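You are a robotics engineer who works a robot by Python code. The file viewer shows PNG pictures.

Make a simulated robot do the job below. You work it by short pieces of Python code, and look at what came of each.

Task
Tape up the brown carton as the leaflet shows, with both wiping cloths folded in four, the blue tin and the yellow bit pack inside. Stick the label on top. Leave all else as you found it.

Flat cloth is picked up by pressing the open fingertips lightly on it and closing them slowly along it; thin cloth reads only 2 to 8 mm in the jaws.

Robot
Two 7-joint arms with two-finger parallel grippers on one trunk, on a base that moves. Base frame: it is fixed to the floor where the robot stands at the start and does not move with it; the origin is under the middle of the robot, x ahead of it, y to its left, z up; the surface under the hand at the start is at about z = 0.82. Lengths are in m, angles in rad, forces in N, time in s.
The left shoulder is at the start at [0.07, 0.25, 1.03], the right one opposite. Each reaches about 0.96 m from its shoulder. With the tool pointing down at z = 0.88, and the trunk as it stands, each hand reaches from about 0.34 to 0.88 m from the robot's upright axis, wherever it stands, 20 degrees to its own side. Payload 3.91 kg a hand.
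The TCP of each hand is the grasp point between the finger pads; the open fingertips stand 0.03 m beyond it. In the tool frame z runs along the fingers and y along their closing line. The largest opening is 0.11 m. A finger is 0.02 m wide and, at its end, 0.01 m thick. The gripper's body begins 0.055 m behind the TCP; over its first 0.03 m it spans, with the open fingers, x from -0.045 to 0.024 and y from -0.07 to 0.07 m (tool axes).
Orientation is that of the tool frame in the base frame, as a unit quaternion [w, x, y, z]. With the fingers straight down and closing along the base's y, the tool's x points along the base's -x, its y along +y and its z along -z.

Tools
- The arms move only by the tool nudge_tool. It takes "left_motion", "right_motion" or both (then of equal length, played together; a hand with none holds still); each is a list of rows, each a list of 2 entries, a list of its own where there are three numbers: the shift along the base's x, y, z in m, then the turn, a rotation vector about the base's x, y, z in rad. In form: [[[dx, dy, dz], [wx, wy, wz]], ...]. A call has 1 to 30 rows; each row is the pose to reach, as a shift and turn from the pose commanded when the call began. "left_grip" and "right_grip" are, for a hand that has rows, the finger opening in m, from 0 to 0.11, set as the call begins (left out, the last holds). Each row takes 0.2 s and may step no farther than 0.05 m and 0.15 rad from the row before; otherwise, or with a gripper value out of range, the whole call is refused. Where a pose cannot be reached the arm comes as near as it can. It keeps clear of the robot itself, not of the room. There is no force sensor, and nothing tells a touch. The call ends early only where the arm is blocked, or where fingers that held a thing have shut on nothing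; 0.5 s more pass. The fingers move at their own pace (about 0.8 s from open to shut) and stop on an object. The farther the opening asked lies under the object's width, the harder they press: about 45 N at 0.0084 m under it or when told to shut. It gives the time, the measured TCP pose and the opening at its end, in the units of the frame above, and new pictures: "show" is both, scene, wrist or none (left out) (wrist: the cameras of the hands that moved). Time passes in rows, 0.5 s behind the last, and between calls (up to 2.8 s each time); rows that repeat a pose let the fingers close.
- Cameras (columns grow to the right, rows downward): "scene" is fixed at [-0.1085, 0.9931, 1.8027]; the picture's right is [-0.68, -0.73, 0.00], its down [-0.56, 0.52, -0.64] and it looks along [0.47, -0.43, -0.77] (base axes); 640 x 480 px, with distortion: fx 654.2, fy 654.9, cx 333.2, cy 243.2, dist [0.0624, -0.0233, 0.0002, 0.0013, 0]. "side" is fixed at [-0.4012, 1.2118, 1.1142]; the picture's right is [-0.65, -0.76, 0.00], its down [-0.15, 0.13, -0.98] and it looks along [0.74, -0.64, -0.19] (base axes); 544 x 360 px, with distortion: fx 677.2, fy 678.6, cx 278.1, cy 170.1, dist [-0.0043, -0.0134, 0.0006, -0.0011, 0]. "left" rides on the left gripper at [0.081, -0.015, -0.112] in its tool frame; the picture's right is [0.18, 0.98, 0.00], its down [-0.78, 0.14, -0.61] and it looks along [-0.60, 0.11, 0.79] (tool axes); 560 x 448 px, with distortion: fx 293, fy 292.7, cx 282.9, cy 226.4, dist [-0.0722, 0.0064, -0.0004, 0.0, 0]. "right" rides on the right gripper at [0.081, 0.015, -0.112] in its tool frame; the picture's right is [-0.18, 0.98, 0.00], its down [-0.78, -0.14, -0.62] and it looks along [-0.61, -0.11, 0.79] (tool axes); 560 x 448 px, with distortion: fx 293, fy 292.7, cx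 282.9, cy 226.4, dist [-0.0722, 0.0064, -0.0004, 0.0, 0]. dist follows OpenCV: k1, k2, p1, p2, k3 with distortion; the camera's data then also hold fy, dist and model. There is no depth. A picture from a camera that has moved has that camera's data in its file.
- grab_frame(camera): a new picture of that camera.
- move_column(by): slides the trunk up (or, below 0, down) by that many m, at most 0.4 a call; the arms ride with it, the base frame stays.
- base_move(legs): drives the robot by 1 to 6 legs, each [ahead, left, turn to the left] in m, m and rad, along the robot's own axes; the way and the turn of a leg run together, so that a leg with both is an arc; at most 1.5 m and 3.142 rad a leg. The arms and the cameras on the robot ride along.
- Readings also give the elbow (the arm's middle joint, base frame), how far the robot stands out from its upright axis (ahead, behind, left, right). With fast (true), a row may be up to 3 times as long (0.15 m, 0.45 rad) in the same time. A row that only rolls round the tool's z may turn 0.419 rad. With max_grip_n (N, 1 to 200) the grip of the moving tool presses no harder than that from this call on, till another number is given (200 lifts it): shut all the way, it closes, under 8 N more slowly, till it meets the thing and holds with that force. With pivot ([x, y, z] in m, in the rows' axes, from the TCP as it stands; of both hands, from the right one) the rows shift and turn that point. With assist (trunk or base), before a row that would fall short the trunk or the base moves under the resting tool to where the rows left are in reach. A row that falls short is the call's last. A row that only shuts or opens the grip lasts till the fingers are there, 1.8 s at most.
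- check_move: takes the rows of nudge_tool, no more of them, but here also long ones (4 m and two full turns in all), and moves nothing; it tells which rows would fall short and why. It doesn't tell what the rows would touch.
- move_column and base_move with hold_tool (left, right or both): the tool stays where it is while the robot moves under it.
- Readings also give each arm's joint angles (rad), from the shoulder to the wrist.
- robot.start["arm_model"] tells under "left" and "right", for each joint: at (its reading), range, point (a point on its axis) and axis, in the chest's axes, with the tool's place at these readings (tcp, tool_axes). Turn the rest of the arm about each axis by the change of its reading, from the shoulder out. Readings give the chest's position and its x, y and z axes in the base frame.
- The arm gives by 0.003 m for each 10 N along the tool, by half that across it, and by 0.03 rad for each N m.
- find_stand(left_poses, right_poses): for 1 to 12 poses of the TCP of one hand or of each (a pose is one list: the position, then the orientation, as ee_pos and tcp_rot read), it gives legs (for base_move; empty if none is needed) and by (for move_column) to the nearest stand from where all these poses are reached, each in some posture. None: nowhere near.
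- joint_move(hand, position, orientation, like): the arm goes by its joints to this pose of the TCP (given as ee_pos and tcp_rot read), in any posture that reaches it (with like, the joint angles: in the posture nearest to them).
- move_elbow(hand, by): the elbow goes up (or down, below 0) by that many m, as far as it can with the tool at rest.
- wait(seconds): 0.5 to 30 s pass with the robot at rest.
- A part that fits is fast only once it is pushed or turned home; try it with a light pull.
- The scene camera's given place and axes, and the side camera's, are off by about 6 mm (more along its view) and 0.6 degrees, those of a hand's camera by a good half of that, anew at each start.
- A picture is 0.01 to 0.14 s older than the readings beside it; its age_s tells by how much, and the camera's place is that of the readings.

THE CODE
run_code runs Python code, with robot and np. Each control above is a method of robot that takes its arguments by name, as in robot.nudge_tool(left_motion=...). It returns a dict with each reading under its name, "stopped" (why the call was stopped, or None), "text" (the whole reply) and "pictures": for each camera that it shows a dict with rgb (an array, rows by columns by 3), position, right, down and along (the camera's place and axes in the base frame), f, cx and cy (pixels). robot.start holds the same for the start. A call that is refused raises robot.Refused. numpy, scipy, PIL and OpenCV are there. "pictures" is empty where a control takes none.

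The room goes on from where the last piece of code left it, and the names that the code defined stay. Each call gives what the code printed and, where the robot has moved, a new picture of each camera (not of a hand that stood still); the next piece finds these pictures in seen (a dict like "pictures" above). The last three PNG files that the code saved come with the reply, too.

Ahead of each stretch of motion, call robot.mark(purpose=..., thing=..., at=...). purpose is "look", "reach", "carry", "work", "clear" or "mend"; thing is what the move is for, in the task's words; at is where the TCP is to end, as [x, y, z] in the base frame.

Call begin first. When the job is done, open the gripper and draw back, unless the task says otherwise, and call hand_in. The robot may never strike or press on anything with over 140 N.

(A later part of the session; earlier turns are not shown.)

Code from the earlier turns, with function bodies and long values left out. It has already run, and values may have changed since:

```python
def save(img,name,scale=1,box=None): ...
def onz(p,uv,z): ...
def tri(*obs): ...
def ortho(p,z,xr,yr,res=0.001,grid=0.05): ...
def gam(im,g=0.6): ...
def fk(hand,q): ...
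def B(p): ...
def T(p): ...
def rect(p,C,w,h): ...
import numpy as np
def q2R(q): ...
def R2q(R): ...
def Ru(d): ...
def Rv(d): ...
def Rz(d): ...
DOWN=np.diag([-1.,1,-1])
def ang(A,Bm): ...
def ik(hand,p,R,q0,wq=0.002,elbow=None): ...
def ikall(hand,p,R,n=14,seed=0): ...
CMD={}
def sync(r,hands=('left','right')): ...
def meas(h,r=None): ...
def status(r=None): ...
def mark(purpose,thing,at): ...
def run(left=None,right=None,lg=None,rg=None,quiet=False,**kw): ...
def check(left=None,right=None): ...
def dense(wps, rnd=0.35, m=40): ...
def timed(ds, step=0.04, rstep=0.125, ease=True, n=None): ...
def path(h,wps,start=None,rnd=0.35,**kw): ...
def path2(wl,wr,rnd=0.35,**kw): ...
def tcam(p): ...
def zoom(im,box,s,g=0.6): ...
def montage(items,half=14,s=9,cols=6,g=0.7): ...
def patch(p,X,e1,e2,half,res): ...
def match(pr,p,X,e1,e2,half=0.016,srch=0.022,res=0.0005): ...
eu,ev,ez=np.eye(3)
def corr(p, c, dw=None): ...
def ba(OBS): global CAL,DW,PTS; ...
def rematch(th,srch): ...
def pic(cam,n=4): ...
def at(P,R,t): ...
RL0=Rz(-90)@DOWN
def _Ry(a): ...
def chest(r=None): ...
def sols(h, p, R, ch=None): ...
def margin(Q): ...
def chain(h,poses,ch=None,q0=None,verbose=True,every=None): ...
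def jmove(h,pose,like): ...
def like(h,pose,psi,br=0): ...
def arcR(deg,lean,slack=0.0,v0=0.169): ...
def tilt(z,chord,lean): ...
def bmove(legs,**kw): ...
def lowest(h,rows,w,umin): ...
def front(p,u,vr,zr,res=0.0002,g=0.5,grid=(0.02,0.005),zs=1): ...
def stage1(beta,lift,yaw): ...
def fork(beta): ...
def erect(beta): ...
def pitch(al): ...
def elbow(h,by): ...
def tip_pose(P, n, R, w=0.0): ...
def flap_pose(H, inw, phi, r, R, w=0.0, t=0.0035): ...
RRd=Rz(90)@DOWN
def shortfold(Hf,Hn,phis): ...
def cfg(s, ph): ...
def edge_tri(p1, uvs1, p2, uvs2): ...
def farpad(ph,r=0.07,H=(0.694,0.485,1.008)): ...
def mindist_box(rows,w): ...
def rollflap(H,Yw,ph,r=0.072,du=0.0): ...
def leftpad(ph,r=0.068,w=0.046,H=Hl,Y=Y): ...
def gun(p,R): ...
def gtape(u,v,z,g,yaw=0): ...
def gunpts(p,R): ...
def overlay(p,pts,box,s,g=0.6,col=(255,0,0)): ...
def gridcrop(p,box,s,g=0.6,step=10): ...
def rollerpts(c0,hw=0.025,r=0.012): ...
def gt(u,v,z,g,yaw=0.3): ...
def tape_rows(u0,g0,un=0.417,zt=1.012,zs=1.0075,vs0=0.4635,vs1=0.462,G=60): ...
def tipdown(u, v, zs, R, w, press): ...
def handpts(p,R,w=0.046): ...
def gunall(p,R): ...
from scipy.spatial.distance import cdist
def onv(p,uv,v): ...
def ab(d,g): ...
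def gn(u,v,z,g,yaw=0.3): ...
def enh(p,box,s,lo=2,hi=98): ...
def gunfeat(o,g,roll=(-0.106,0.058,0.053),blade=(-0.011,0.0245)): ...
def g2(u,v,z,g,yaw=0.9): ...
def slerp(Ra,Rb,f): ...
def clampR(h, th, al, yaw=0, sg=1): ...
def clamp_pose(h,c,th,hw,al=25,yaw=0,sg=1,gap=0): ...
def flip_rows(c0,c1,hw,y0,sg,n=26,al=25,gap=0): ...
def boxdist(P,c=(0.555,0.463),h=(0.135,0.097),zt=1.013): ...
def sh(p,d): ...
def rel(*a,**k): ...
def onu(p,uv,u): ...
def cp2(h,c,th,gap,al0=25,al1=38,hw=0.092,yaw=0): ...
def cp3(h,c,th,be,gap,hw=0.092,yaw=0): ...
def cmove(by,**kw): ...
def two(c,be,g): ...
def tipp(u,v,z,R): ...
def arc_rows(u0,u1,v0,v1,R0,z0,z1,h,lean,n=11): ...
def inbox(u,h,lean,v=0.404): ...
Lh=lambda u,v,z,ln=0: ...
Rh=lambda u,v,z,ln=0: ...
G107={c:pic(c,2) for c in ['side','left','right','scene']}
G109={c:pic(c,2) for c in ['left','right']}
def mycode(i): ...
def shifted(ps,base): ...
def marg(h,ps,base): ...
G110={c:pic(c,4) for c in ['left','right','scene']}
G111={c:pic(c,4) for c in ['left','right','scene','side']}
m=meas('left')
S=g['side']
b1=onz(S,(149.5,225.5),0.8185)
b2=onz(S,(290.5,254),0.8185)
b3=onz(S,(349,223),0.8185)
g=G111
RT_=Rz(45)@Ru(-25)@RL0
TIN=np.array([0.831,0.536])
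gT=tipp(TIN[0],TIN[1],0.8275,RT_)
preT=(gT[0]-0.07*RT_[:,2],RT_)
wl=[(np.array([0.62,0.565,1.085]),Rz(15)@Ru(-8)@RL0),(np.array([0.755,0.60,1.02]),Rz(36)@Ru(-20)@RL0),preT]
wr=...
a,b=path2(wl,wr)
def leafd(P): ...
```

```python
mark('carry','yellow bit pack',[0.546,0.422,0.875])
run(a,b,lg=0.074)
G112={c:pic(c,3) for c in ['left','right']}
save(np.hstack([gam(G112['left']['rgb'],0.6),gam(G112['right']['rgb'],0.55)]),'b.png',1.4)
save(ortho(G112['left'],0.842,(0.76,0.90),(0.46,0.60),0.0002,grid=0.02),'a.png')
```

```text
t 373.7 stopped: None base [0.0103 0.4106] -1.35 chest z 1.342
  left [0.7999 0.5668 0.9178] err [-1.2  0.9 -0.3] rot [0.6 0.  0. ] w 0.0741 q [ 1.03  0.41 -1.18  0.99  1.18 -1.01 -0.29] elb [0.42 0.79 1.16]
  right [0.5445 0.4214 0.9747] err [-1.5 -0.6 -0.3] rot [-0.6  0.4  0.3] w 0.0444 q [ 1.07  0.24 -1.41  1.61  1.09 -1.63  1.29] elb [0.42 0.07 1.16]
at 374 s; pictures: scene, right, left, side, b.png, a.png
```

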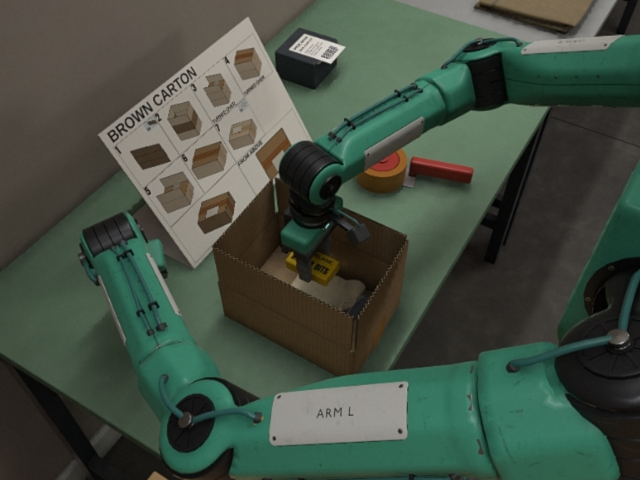

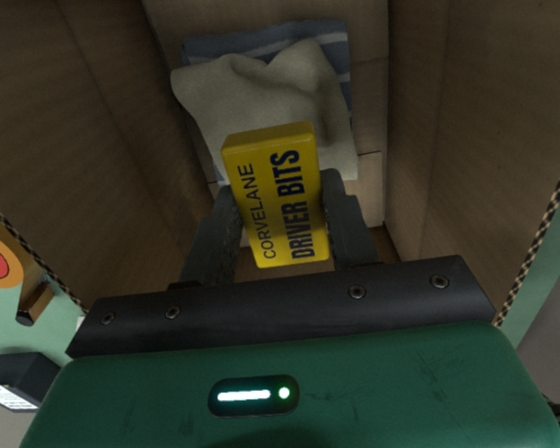

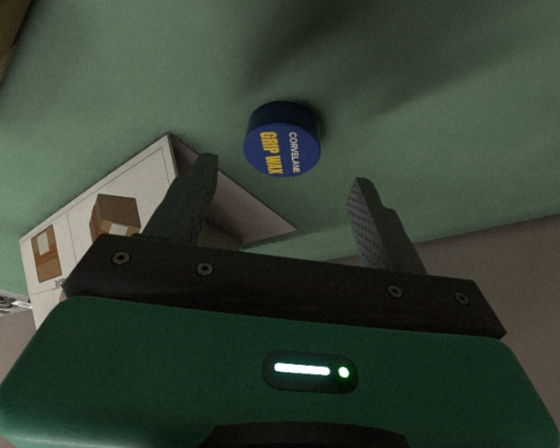

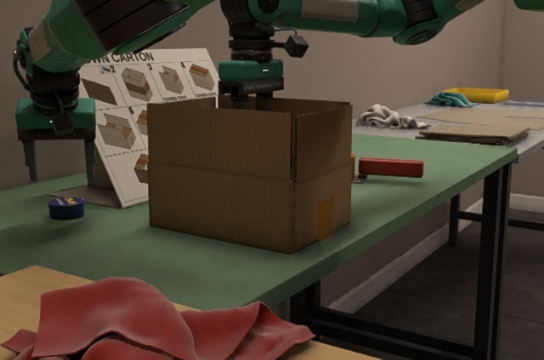

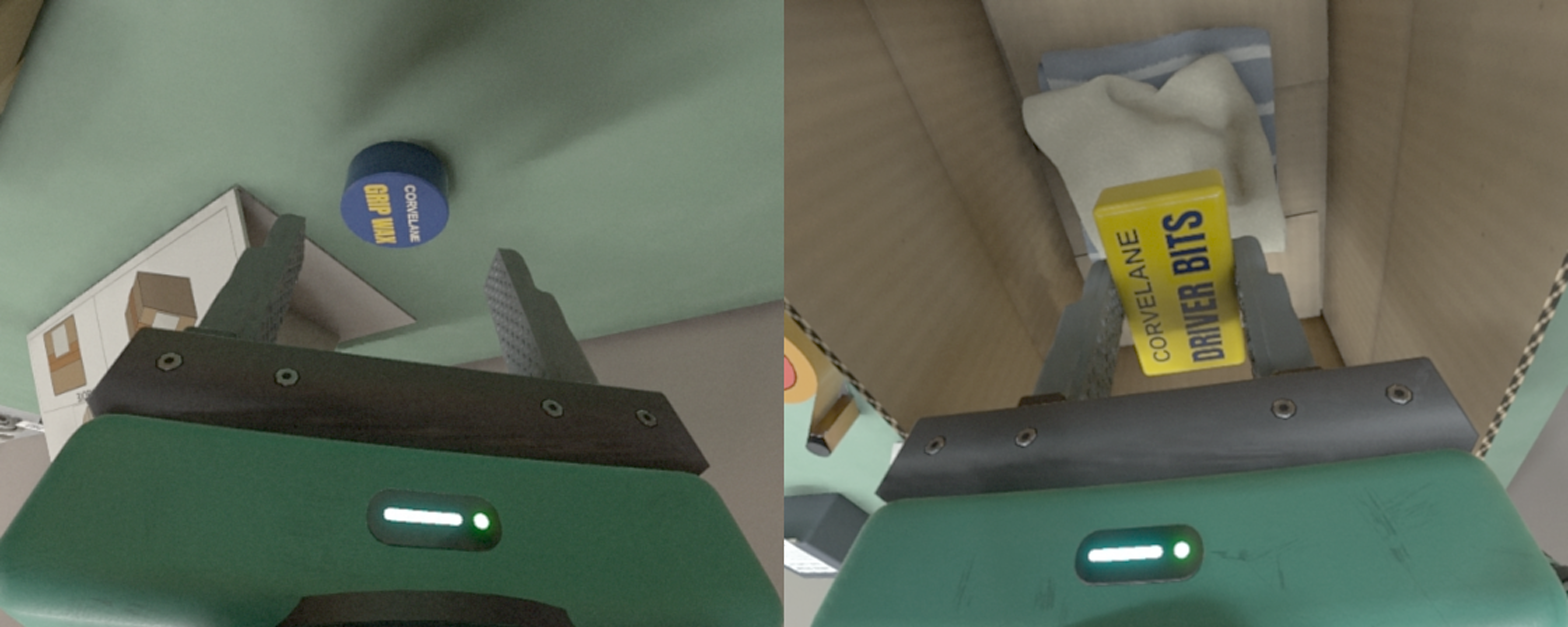

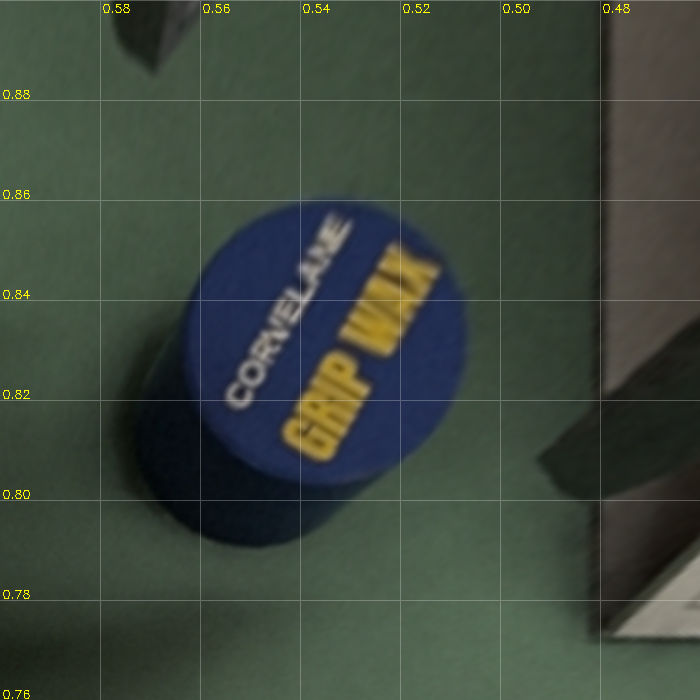

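```python
gT=tipp(0.8355,0.5315,0.8275,RT_)
L0=CMD['left']
a=[(L0[0]+(gT[0]-L0[0])*f,RT_) for f in (0.3,0.6,0.82,0.95,1)]
b=[(np.array([0.544,v,z]),DOWN) for v,z in [(0.419,0.945),(0.416,0.915),(0.415,0.893),(0.415,0.882),(0.415,0.877)]]
print(check(a,b)['text'])
mark('carry','yellow bit pack',b[-1][0])
run(a,b)
mark('reach','blue tin',gT[0])
run([gT],[b[-1]],lg=0.0,rg=0.062,max_grip_n=25)
G113={c:pic(c,3) for c in ['left','right']}
save(np.hstack([gam(G113['left']['rgb'],0.6),gam(G113['right']['rgb'],0.55)]),'b.png',1.4)
```

```text
every row is in reach
every row is in reach
t 375.7 stopped: None base [0.0103 0.4106] -1.35 chest z 1.3422
  left [0.8257 0.5421 0.8542] err [-0.8  1.7 -0.5] rot [ 0.6 -0.  -0.1] w 0.0741 q [ 1.02  0.21 -1.15  0.61  1.22 -0.9  -0.5 ] elb [0.43 0.71 1.14]
  right [0.5427 0.4147 0.8771] err [-1.3 -0.3  0.1] rot [-0.6  0.3  0.1] w 0.0444 q [ 0.97  0.23 -1.48  1.48  0.99 -1.48  1.23] elb [0.4  0.08 1.12]
t 377.1 stopped: None base [0.0103 0.4106] -1.35 chest z 1.3422
  left [0.8254 0.5416 0.8549] err [-1.1  1.1  0.2] rot [ 0.6  0.3 -0.2] w 0.0546 q [ 1.02  0.2  -1.15  0.6   1.23 -0.9  -0.5 ] elb [0.43 0.71 1.14]
  right [0.5428 0.4147 0.8772] err [-1.2 -0.3  0.2] rot [-0.6  0.4  0.3] w 0.0624 q [ 0.97  0.23 -1.48  1.48  0.99 -1.48  1.23] elb [0.4  0.08 1.12]
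at 377 s; pictures: scene, right, left, side, b.png
```

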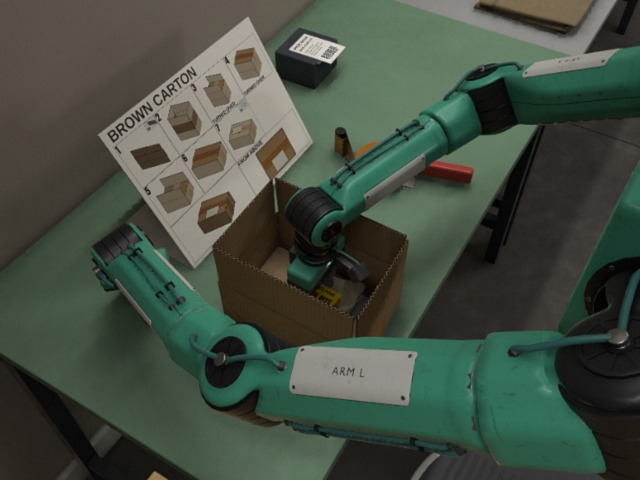

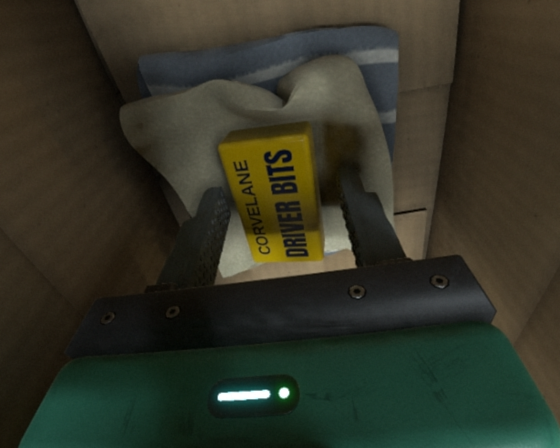

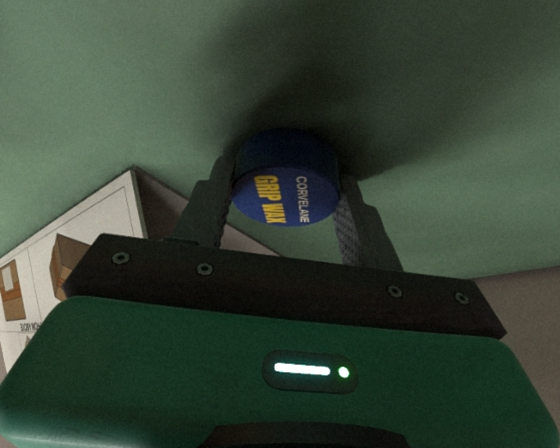

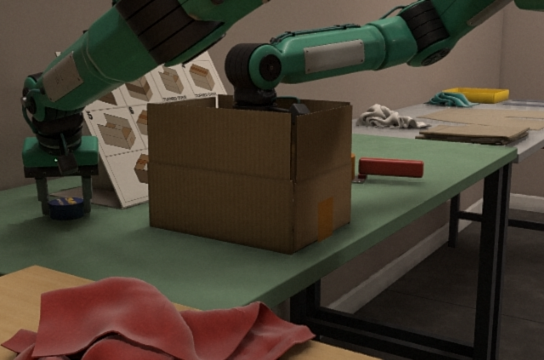

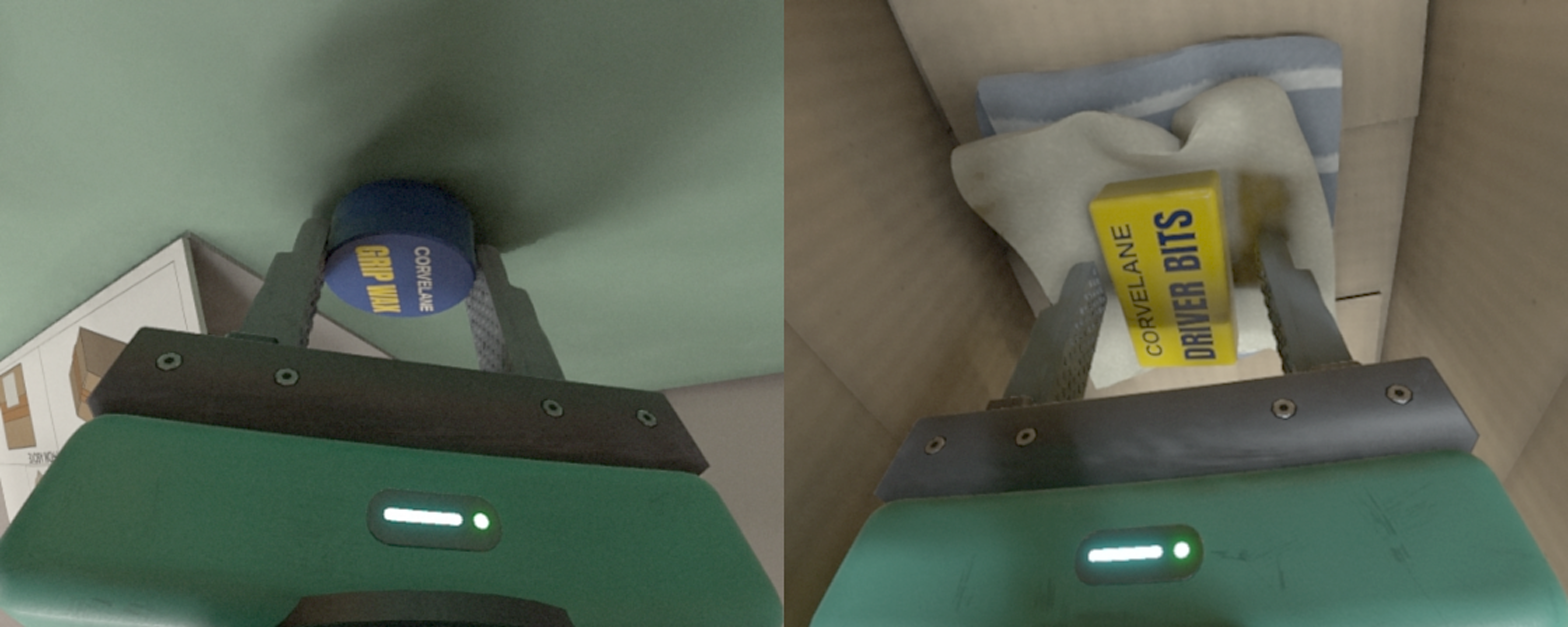

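```python
RI=Rv(-25)@DOWN
L0=CMD['left'];R0=CMD['right']
wl=[(L0[0]+np.array([-0.008,0.008,0.05]),RT_),(np.array([0.775,0.575,1.04]),Rz(55)@Ru(-25)@RL0),(np.array([0.70,0.52,1.09]),Rz(72)@Ru(-25)@RL0),(np.array([0.628,0.435,1.08]),RI),(np.array([0.620,0.424,1.02]),RI),(np.array([0.620,0.424,0.96]),RI)]
wr=[(np.array([0.544,0.417,0.96]),DOWN),(np.array([0.54,0.415,1.065]),Rz(5)@DOWN),(np.array([0.49,0.31,1.095]),Rz(45)@DOWN),(np.array([0.45,0.235,1.09]),Rv(-10)@RRd)]
a=path('left',wl);b=path('right',wr,rstep=0.145)
print(len(a),len(b))
n=max(len(a),len(b)+3)
a=path('left',wl,n=n);b=b+[b[-1]]*(n-len(b))
fin=(np.array([0.624,0.424,0.863]),RI)
print(check(a+[fin],b+[b[-1]])['text'])
def boxwall(P,c=(0.540,0.421),h=(0.129,0.090),zt=1.013):
    # distance to the open tube's walls
    d=np.abs(P[:,:2]-np.array(c))-np.array(h);out=np.linalg.norm(np.maximum(d,0),axis=1);ins=-np.max(d,axis=1)
    dh=np.where(ins>0,ins,out);return np.sqrt(dh**2+np.maximum(P[:,2]-zt,0)**2).min()
for x,y in zip(a+[fin],b+[b[-1]]):
    A=handpts(x[0],x[1],0.055);Bp=handpts(y[0],y[1],0.062)
    c=x[0]+x[1]@RT_.T@np.array([0.0066,-0.0066,-0.035]);Tn=np.array([c+[0.028*np.cos(t),0.028*np.sin(t),0] for t in np.arange(0,6.28,0.3)])
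    print(np.round(x[0],3),np.round(y[0],3),'hands %.3f Lbox %.3f tin %.3f Rbox %.3f leaf %.3f'%(cdist(A,Bp).min(),boxwall(A),boxwall(Tn),boxwall(Bp,(0.547,0.423)),leafd(A)))
```

```text
15 16
every row is in reach
every row is in reach
[0.824 0.543 0.87 ] [0.544 0.416 0.899] hands 0.145 Lbox 0.063 tin 0.136 Rbox 0.013 leaf 0.017
[0.819 0.548 0.898] [0.544 0.416 0.939] hands 0.142 Lbox 0.062 tin 0.132 Rbox 0.013 leaf 0.015
[0.812 0.553 0.926] [0.543 0.417 0.979] hands 0.138 Lbox 0.059 tin 0.126 Rbox 0.024 leaf 0.029
[0.803 0.558 0.953] [0.542 0.416 1.018] hands 0.136 Lbox 0.054 tin 0.119 Rbox 0.039 leaf 0.047
[0.794 0.563 0.98 ] [0.537 0.408 1.056] hands 0.142 Lbox 0.052 tin 0.113 Rbox 0.034 leaf 0.066
[0.785 0.569 1.007] [0.53  0.393 1.07 ] hands 0.153 Lbox 0.057 tin 0.106 Rbox 0.031 leaf 0.085
[0.773 0.569 1.033] [0.52  0.373 1.077] hands 0.167 Lbox 0.069 tin 0.095 Rbox 0.034 leaf 0.105
[0.755 0.56  1.053] [0.51  0.351 1.083] hands 0.173 Lbox 0.070 tin 0.076 Rbox 0.041 leaf 0.123
[0.734 0.545 1.067] [0.499 0.329 1.089] hands 0.176 Lbox 0.056 tin 0.055 Rbox 0.049 leaf 0.138
[0.713 0.529 1.08 ] [0.489 0.308 1.093] hands 0.175 Lbox 0.049 tin 0.042 Rbox 0.050 leaf 0.155
[0.693 0.51  1.087] [0.482 0.295 1.094] hands 0.161 Lbox 0.045 tin 0.039 Rbox 0.049 leaf 0.172
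[0.673 0.488 1.086] [0.475 0.282 1.093] hands 0.143 Lbox 0.042 tin 0.038 Rbox 0.053 leaf 0.187
[0.655 0.466 1.084] [0.468 0.268 1.092] hands 0.121 Lbox 0.040 tin 0.036 Rbox 0.061 leaf 0.202
[0.636 0.444 1.08 ] [0.46  0.255 1.091] hands 0.097 Lbox 0.045 tin 0.032 Rbox 0.074 leaf 0.219
[0.625 0.431 1.059] [0.453 0.241 1.09 ] hands 0.085 Lbox 0.032 tin 0.013 Rbox 0.089 leaf 0.220
[0.622 0.426 1.031] [0.45  0.235 1.09 ] hands 0.089 Lbox 0.026 tin 0.010 Rbox 0.097 leaf 0.210
[0.62  0.424 1.002] [0.45  0.235 1.09 ] hands 0.097 Lbox 0.027 tin 0.012 Rbox 0.097 leaf 0.198
[0.62  0.424 0.973] [0.45  0.235 1.09 ] hands 0.096 Lbox 0.017 tin 0.012 Rbox 0.097 leaf 0.184
[0.62  0.424 0.96 ] [0.45  0.235 1.09 ] hands 0.095 Lbox 0.017 tin 0.012 Rbox 0.097 leaf 0.178
[0.624 0.424 0.863] [0.45  0.235 1.09 ] hands 0.129 Lbox 0.017 tin 0.008 Rbox 0.097 leaf 0.136
at 377 s; pictures: scene, side
```

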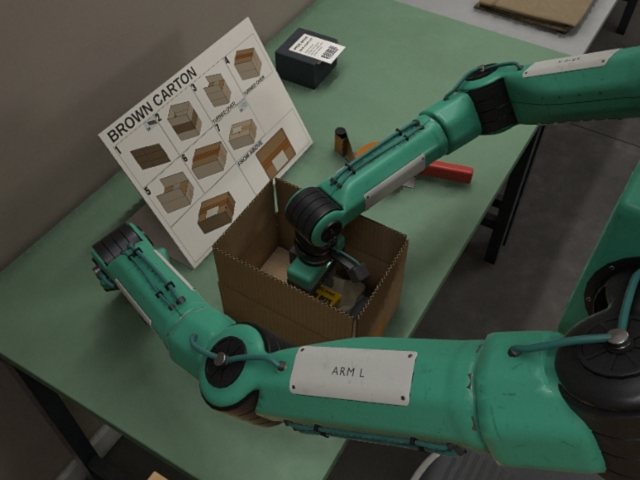

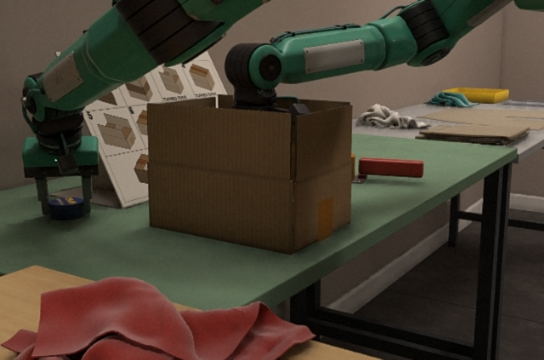

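```python
mark('carry','blue tin',fin[0])
run(a,b)
G114={c:pic(c,3) for c in ['left','right','side']}
save(np.hstack([gam(G114['left']['rgb'],0.55),gam(G114['right']['rgb'],0.55)]),'b.png',1.4)
save(gam(ortho(G114['left'],0.826,(0.52,0.72),(0.32,0.52),0.0003,grid=0.02),0.6),'a.png')
```

```text
t 382.0 stopped: None base [0.0103 0.4106] -1.35 chest z 1.3419
  left [0.6186 0.4259 0.9601] err [-1.4  1.9  0.1] rot [ 0.5  0.6 -0.1] w 0.0546 q [ 0.96  0.36 -1.34  1.68  0.6  -1.49  1.26] elb [0.41 0.77 1.13]
  right [0.4491 0.2353 1.0892] err [-0.9  0.3 -0.8] rot [-0.2 -0.2  0. ] w 0.0624 q [ 1.25  0.82 -1.43  2.31  1.16 -1.63 -0.14] elb [ 0.35 -0.13  1.25]
at 382 s; pictures: scene, right, left, side, b.png, a.png
```

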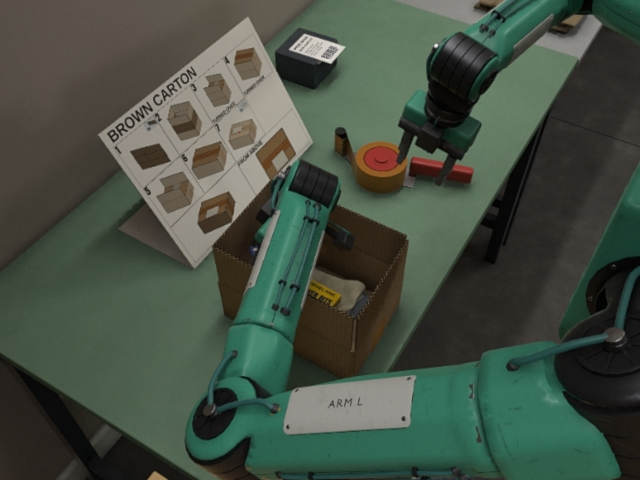

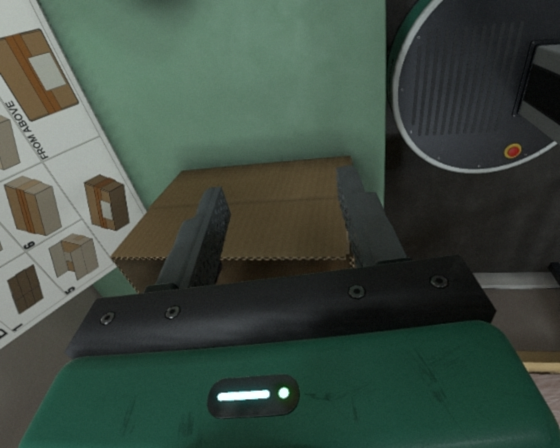

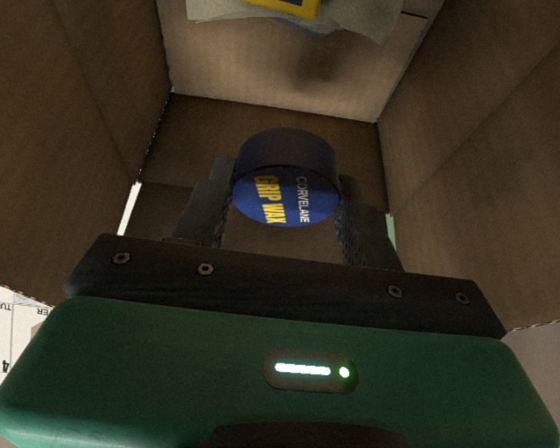

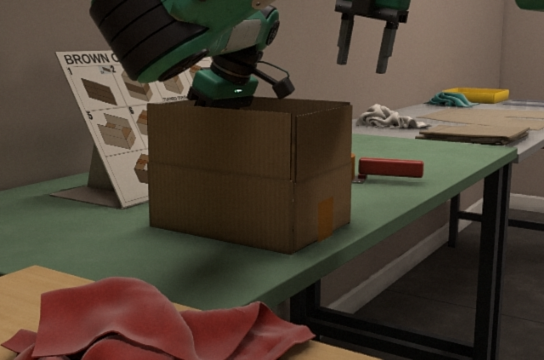

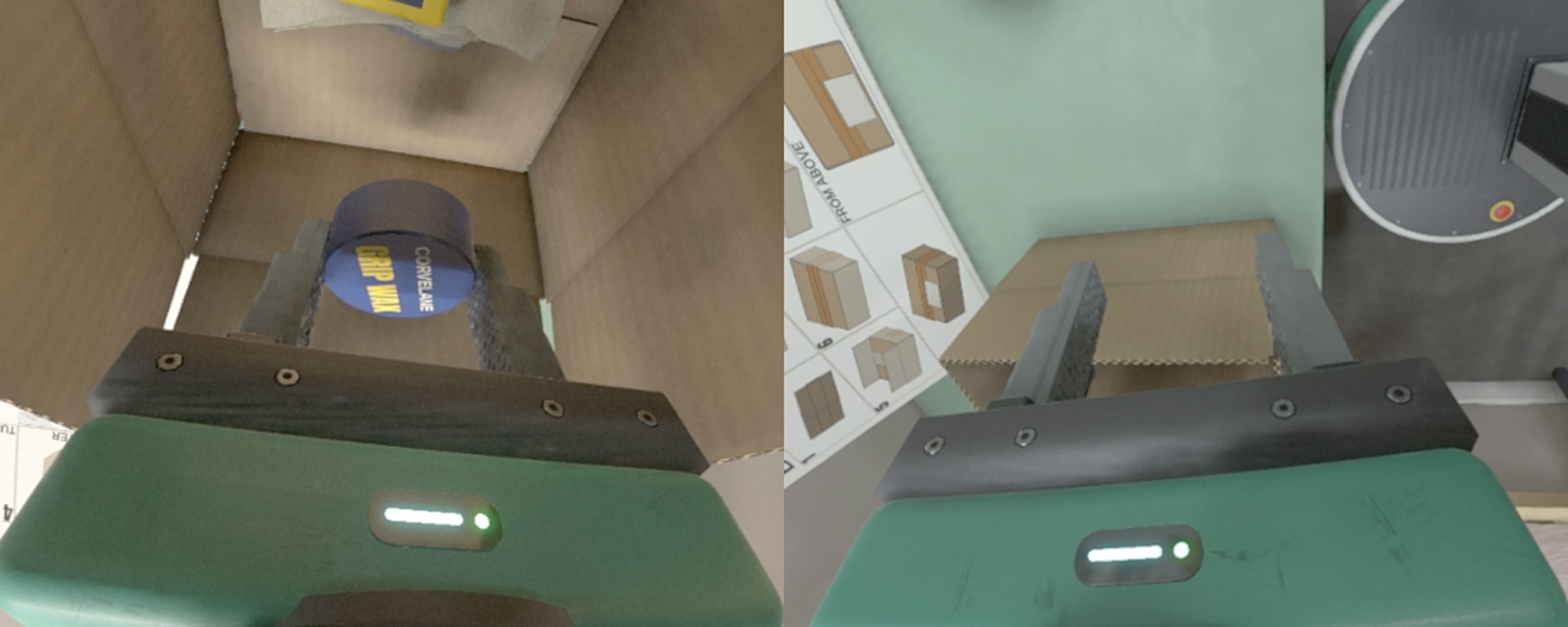

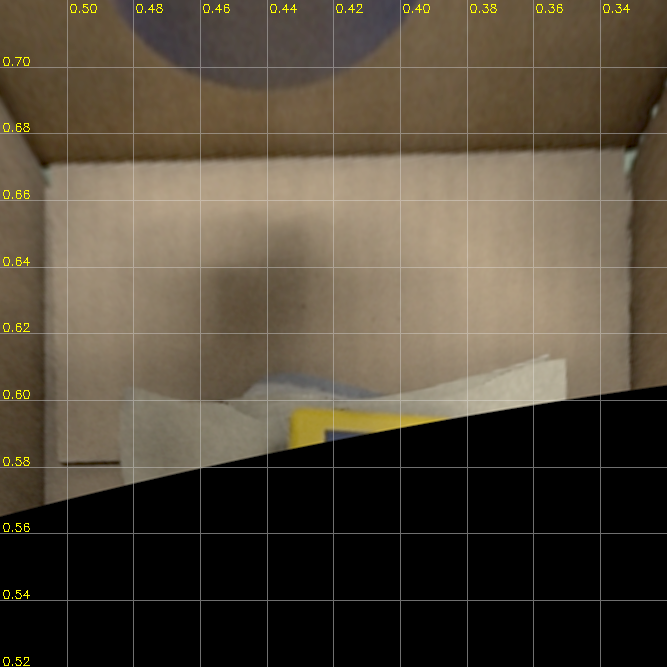

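```python
mark('carry','blue tin',[0.630,0.422,0.864])
elbow('left',0.10)
a=[(np.array([u,0.422,z]),Rv(-l)@DOWN) for u,z,l in [(0.624,0.93,24),(0.628,0.90,23),(0.630,0.878,22),(0.630,0.868,22),(0.630,0.864,22)]]
run(a,None)
G115={c:pic(c,3) for c in ['left','side']}
save(gam(G115['left']['rgb'],0.55),'b.png',1.6)
save(gridcrop(G115['side'],(135,20,365,160),5,g=0.55),'c.png')
```

```text
t 383.2 stopped: None base [0.0103 0.4106] -1.35 chest z 1.3427
  left [0.6187 0.4251 0.9597] err [-1.3  1.1 -0.3] rot [ 0.6  0.7 -0.2] w 0.0546 q [ 1.28  0.36 -1.74  1.67  0.82 -1.29  1.5 ] elb [0.45 0.77 1.23]
  right [0.449  0.2351 1.0892] err [-1.   0.1 -0.8] rot [-0.2 -0.2  0. ] w 0.0624 q [ 1.25  0.82 -1.43  2.31  1.16 -1.63 -0.14] elb [ 0.35 -0.13  1.25]
t 384.6 stopped: None base [0.0103 0.4106] -1.35 chest z 1.3425
  left [0.629  0.4232 0.8638] err [-1.   1.2 -0.2] rot [ 0.6  0.4 -0.2] w 0.0546 q [ 1.15  0.3  -1.78  1.45  0.78 -1.14  1.45] elb [0.44 0.75 1.18]
  right [0.4491 0.2351 1.0893] err [-0.9  0.1 -0.7] rot [-0.2 -0.2  0. ] w 0.0624 q [ 1.25  0.82 -1.43  2.31  1.16 -1.63 -0.14] elb [ 0.35 -0.13  1.25]
at 385 s; pictures: scene, left, side, b.png, c.png
```

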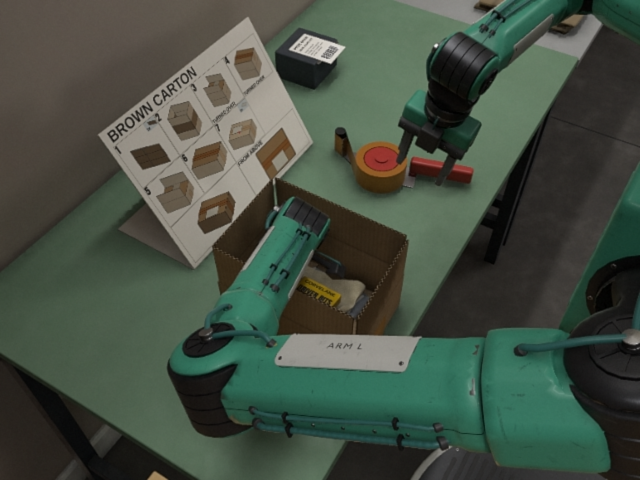

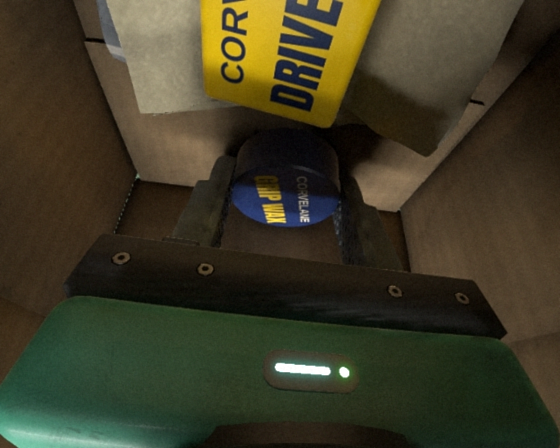

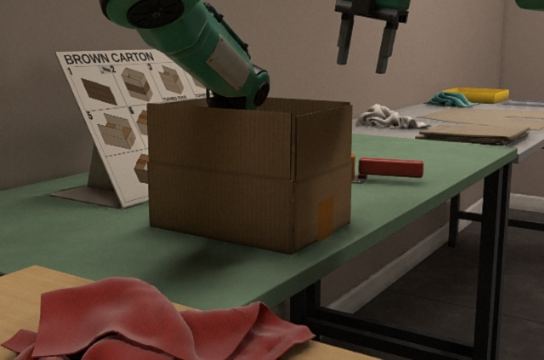

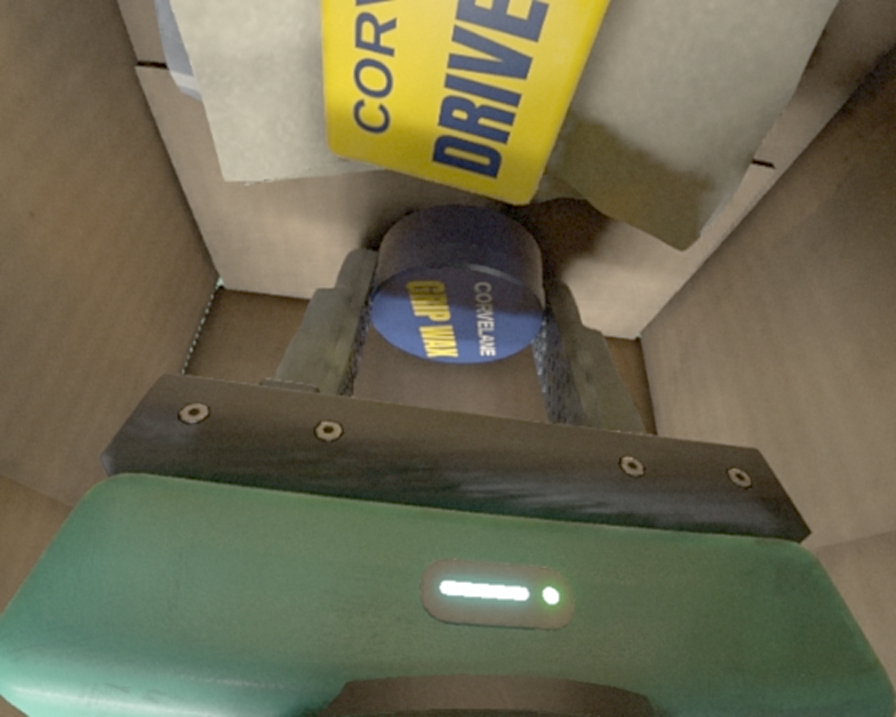

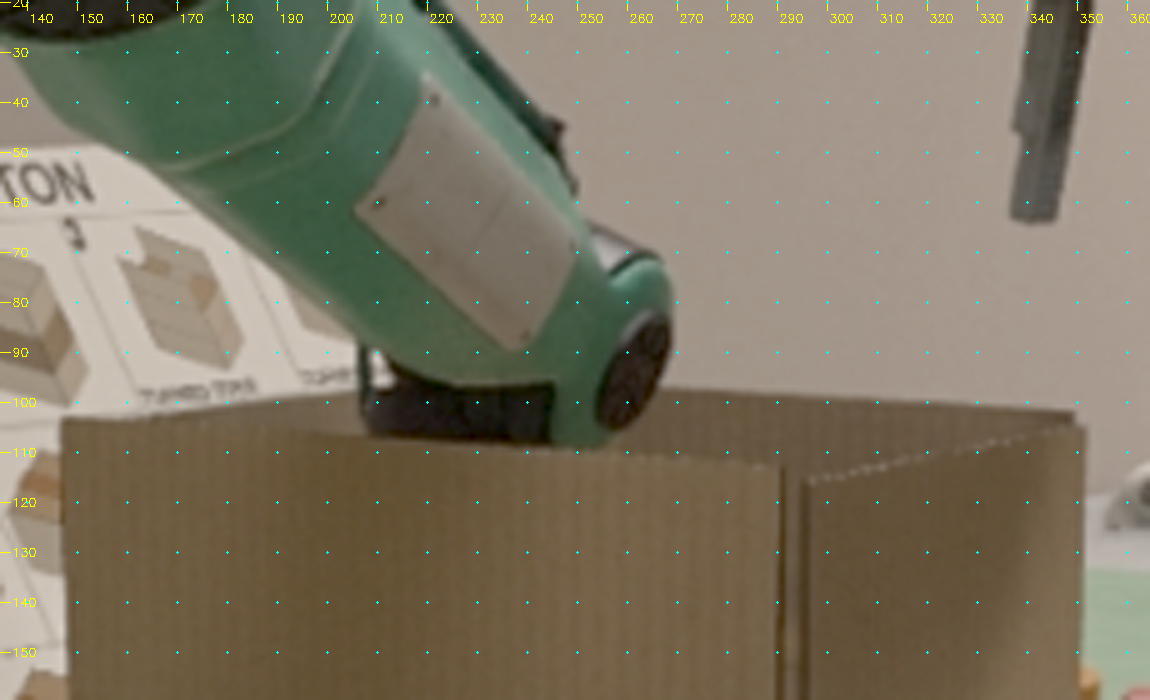

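```python
p=G114['right']
save(np.hstack([gridcrop(p,(100,235,150,285),10,g=0.55),gridcrop(p,(325,235,375,285),10,g=0.55),gridcrop(p,(165,150,215,200),10,g=0.55)]),'a.png')
for z in (1.006,1.009,1.012,1.015):
    A=onz(p,(349,258),z);Bq=onz(p,(112,259),z);print(z,A.round(4),Bq.round(4),round(np.linalg.norm(A-Bq),4))
print(onz(p,(350,155.5),0.8185),onz(p,(181,170),0.8185))
```

```text
1.006 [0.4217 0.3399 1.006 ] [0.6833 0.3419 1.006 ] 0.2615
1.009 [0.4216 0.337  1.009 ] [0.679  0.3389 1.009 ] 0.2574
1.012 [0.4215 0.334  1.012 ] [0.6747 0.3359 1.012 ] 0.2532
1.015 [0.4213 0.3311 1.015 ] [0.6704 0.3329 1.015 ] 0.2491
[0.4207 0.3305 0.8185] [0.6816 0.3295 0.8185]
at 385 s; pictures: a.png
```

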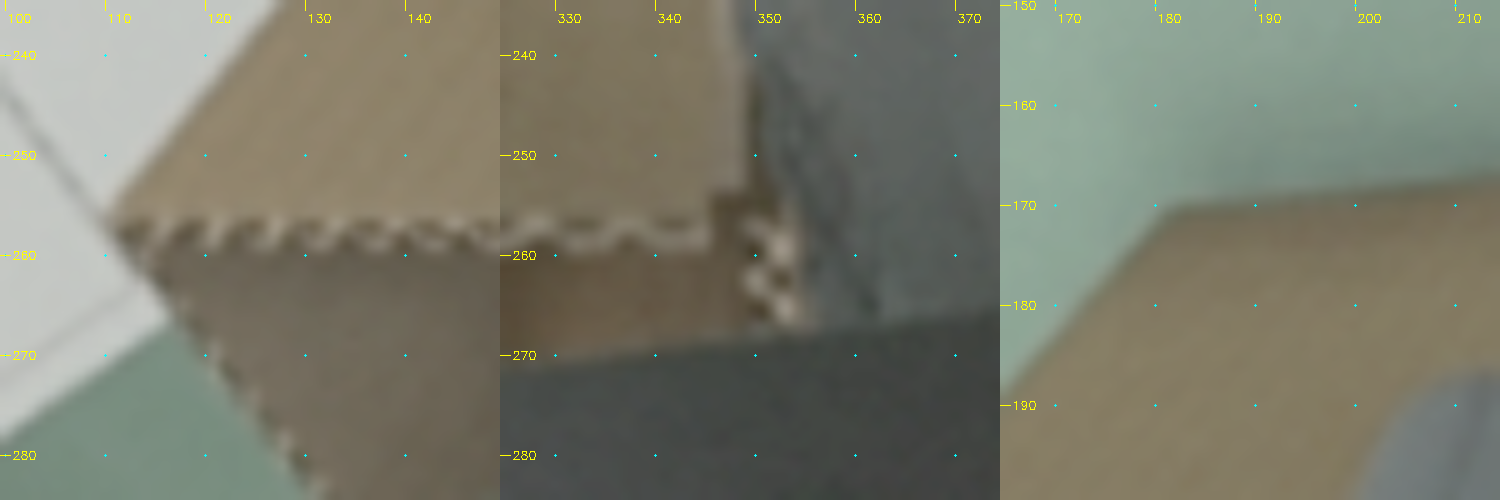

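```python
Hn=np.array([0.4225,0.424,0.916]);Hf=np.array([0.672,0.428,0.9135])
SEQ=[(-5,-7),(4,4),(16,16),(28,28),(40,39),(52,46),(65,51),(78,58),(89,68),(95,79),(97,88),(97,93)]
def shorts(pn,pf):
    k=np.clip((pn-45)/45,0,1);rn=0.068-0.016*k;le=np.interp(pn,[-5,40,90,97],[20,30,47,49])
    kf=np.clip((pf-46)/33,0,1)
    return farpad(pf,0.070+0.003*kf,Hf+np.array([0,0.036*kf,0])),flap_pose(Hn,eu,pn,rn,Rv(-le)@RRd)
FS=[shorts(*s) for s in SEQ]
L0=CMD['left'];R0=CMD['right']
wl=[(np.array([0.622,0.422,0.95]),Rv(-21)@DOWN),(np.array([0.612,0.424,1.05]),Rv(-17)@Rz(-8)@DOWN),(np.array([0.622,0.432,1.075]),Rv(-7)@Rz(-55)@DOWN),(np.array([0.632,0.428,1.055]),RL0),(FS[0][0][0]+[0.002,0,0.012],RL0)]
wr=[(np.array([0.40,0.255,1.085]),Rv(-16)@RRd),(np.array([0.372,0.35,1.07]),Rv(-20)@RRd),(FS[0][1][0]+[-0.012,-0.003,0.02],FS[0][1][1]),(FS[0][1][0]+[-0.004,0,0.004],FS[0][1][1])]
a=path('left',wl,rstep=0.145);b=path('right',wr,n=9);b=[R0]*(len(a)-len(b))+b
print(len(a),check(a+[f[0] for f in FS][::2],b+[f[1] for f in FS][::2])['text'])
for x,y in list(zip(a,b))+FS:
    A=handpts(x[0],x[1],0.11);Bp=handpts(y[0],y[1],0.0)
    print(np.round(x[0],3),np.round(y[0],3),'hands %.3f Lbox %.3f Rbox %.3f'%(cdist(A,Bp).min(),boxwall(A,(0.543,0.421),zt=1.009),boxwall(Bp,(0.549,0.423))))
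```

```text
every row is in reach
17 every row is in reach
[0.628 0.422 0.885] [0.45  0.235 1.09 ] hands 0.113 Lbox 0.019 Rbox 0.099
[0.624 0.422 0.924] [0.45  0.235 1.09 ] hands 0.098 Lbox 0.019 Rbox 0.099
[0.621 0.422 0.962] [0.45  0.235 1.09 ] hands 0.098 Lbox 0.018 Rbox 0.099
[0.617 0.423 1.001] [0.45  0.235 1.09 ] hands 0.099 Lbox 0.020 Rbox 0.099
[0.613 0.424 1.039] [0.45  0.235 1.09 ] hands 0.085 Lbox 0.020 Rbox 0.099
[0.614 0.425 1.053] [0.45  0.235 1.09 ] hands 0.090 Lbox 0.025 Rbox 0.099
[0.615 0.426 1.057] [0.45  0.235 1.09 ] hands 0.097 Lbox 0.029 Rbox 0.099
[0.617 0.428 1.061] [0.45  0.235 1.09 ] hands 0.102 Lbox 0.032 Rbox 0.099
[0.618 0.429 1.066] [0.434 0.241 1.088] hands 0.111 Lbox 0.035 Rbox 0.093
[0.62 0.43 1.07] [0.406 0.255 1.085] hands 0.127 Lbox 0.037 Rbox 0.081
[0.622 0.431 1.071] [0.392 0.282 1.081] hands 0.128 Lbox 0.038 Rbox 0.060
[0.624 0.431 1.071] [0.383 0.312 1.076] hands 0.127 Lbox 0.036 Rbox 0.043
[0.626 0.43  1.067] [0.376 0.342 1.07 ] hands 0.130 Lbox 0.032 Rbox 0.040
[0.628 0.43  1.063] [0.375 0.37  1.058] hands 0.131 Lbox 0.027 Rbox 0.031
[0.63  0.429 1.058] [0.379 0.397 1.041] hands 0.132 Lbox 0.023 Rbox 0.020
[0.632 0.428 1.042] [0.384 0.421 1.023] hands 0.131 Lbox 0.015 Rbox 0.015
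[0.631 0.428 1.025] [0.39  0.424 1.011] hands 0.125 Lbox 0.014 Rbox 0.009
[0.629 0.428 1.013] [0.394 0.424 1.007] hands 0.120 Lbox 0.012 Rbox 0.005
[0.616 0.428 1.014] [0.404 0.424 1.009] hands 0.099 Lbox 0.001 Rbox 0.005
[0.601 0.428 1.012] [0.418 0.424 1.008] hands 0.073 Lbox 0.004 Rbox 0.000
[0.587 0.428 1.007] [0.433 0.424 1.004] hands 0.049 Lbox 0.018 Rbox 0.002
[0.576 0.428 1.   ] [0.446 0.424 0.997] hands 0.029 Lbox 0.029 Rbox 0.004
[0.569 0.428 0.995] [0.455 0.424 0.984] hands 0.021 Lbox 0.036 Rbox 0.008
[0.564 0.433 0.991] [0.458 0.424 0.97 ] hands 0.016 Lbox 0.041 Rbox 0.003
[0.559 0.441 0.984] [0.458 0.424 0.957] hands 0.012 Lbox 0.046 Rbox 0.000
[0.552 0.452 0.974] [0.456 0.424 0.947] hands 0.012 Lbox 0.035 Rbox 0.004
[0.546 0.464 0.961] [0.456 0.424 0.941] hands 0.021 Lbox 0.018 Rbox 0.005
[0.544 0.464 0.95 ] [0.456 0.424 0.94 ] hands 0.015 Lbox 0.017 Rbox 0.005
[0.544 0.464 0.943] [0.456 0.424 0.94 ] hands 0.013 Lbox 0.017 Rbox 0.005
at 385 s; pictures: scene, side
```

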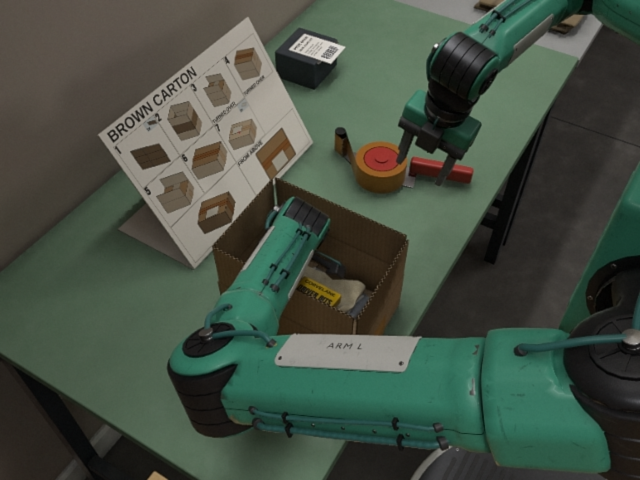

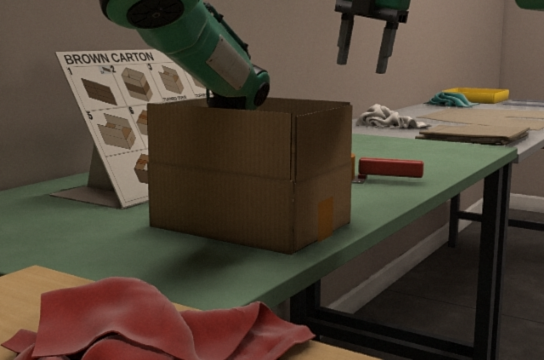

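```python
def shorts(pn,pf):
    k=np.clip((pn-45)/45,0,1);rn=0.068-0.016*k;le=np.interp(pn,[-5,40,65,90,97],[20,36,46,51,52])
    kf=np.clip((pf-46)/33,0,1)
    return farpad(pf,0.070+0.003*kf,Hf+np.array([0,0.036*kf,0])),flap_pose(Hn,eu,pn,rn,Rv(-le)@RRd)
FS=[shorts(*s) for s in SEQ]
print([round(cdist(handpts(*x,0.11),handpts(*y,0.0)).min(),3) for x,y in FS])
L0=CMD['left']
mark('clear','blue tin',a[4][0])
run([sh(L0,(0,0,-0.002)),sh(L0,(0,0,-0.002))]+a[:2],None,lg=0.11,max_grip_n=200,quiet=True)
G116={c:pic(c,3) for c in ['left']}
mark('reach','brown carton',a[-1][0])
run(a[2:],b[2:],rg=0.0)
G117={c:pic(c,3) for c in ['left','right','side','scene']}
save(np.hstack([gam(G116['left']['rgb'],0.55),gam(G117['left']['rgb'],0.55),gam(G117['right']['rgb'],0.55)]),'b.png')
save(gridcrop(G117['side'],(135,20,395,200),5,g=0.55),'c.png')
```

```text
[np.float64(0.12), np.float64(0.1), np.float64(0.078), np.float64(0.057), np.float64(0.038), np.float64(0.022), np.float64(0.016), np.float64(0.011), np.float64(0.011), np.float64(0.021), np.float64(0.02), np.float64(0.019)]
t 390.2 stopped: None base [0.0103 0.4106] -1.35 chest z 1.3417
  left [0.6298 0.4303 1.0246] err [-1.2  2.3  0. ] rot [ 0.5 -0.2 -0.3] w 0.1101 q [ 1.44  0.33 -1.71  1.48  1.45 -1.38 -0.38] elb [0.47 0.76 1.29]
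  right [0.3883 0.4242 1.0109] err [-1.7  0.2 -0.1] rot [-0.4 -0.3  0.3] w 0.0 q [ 1.22  0.23 -1.76  2.18  0.81 -1.7   0.37] elb [0.44 0.08 1.2 ]
at 390 s; pictures: scene, right, left, side, b.png, c.png
```

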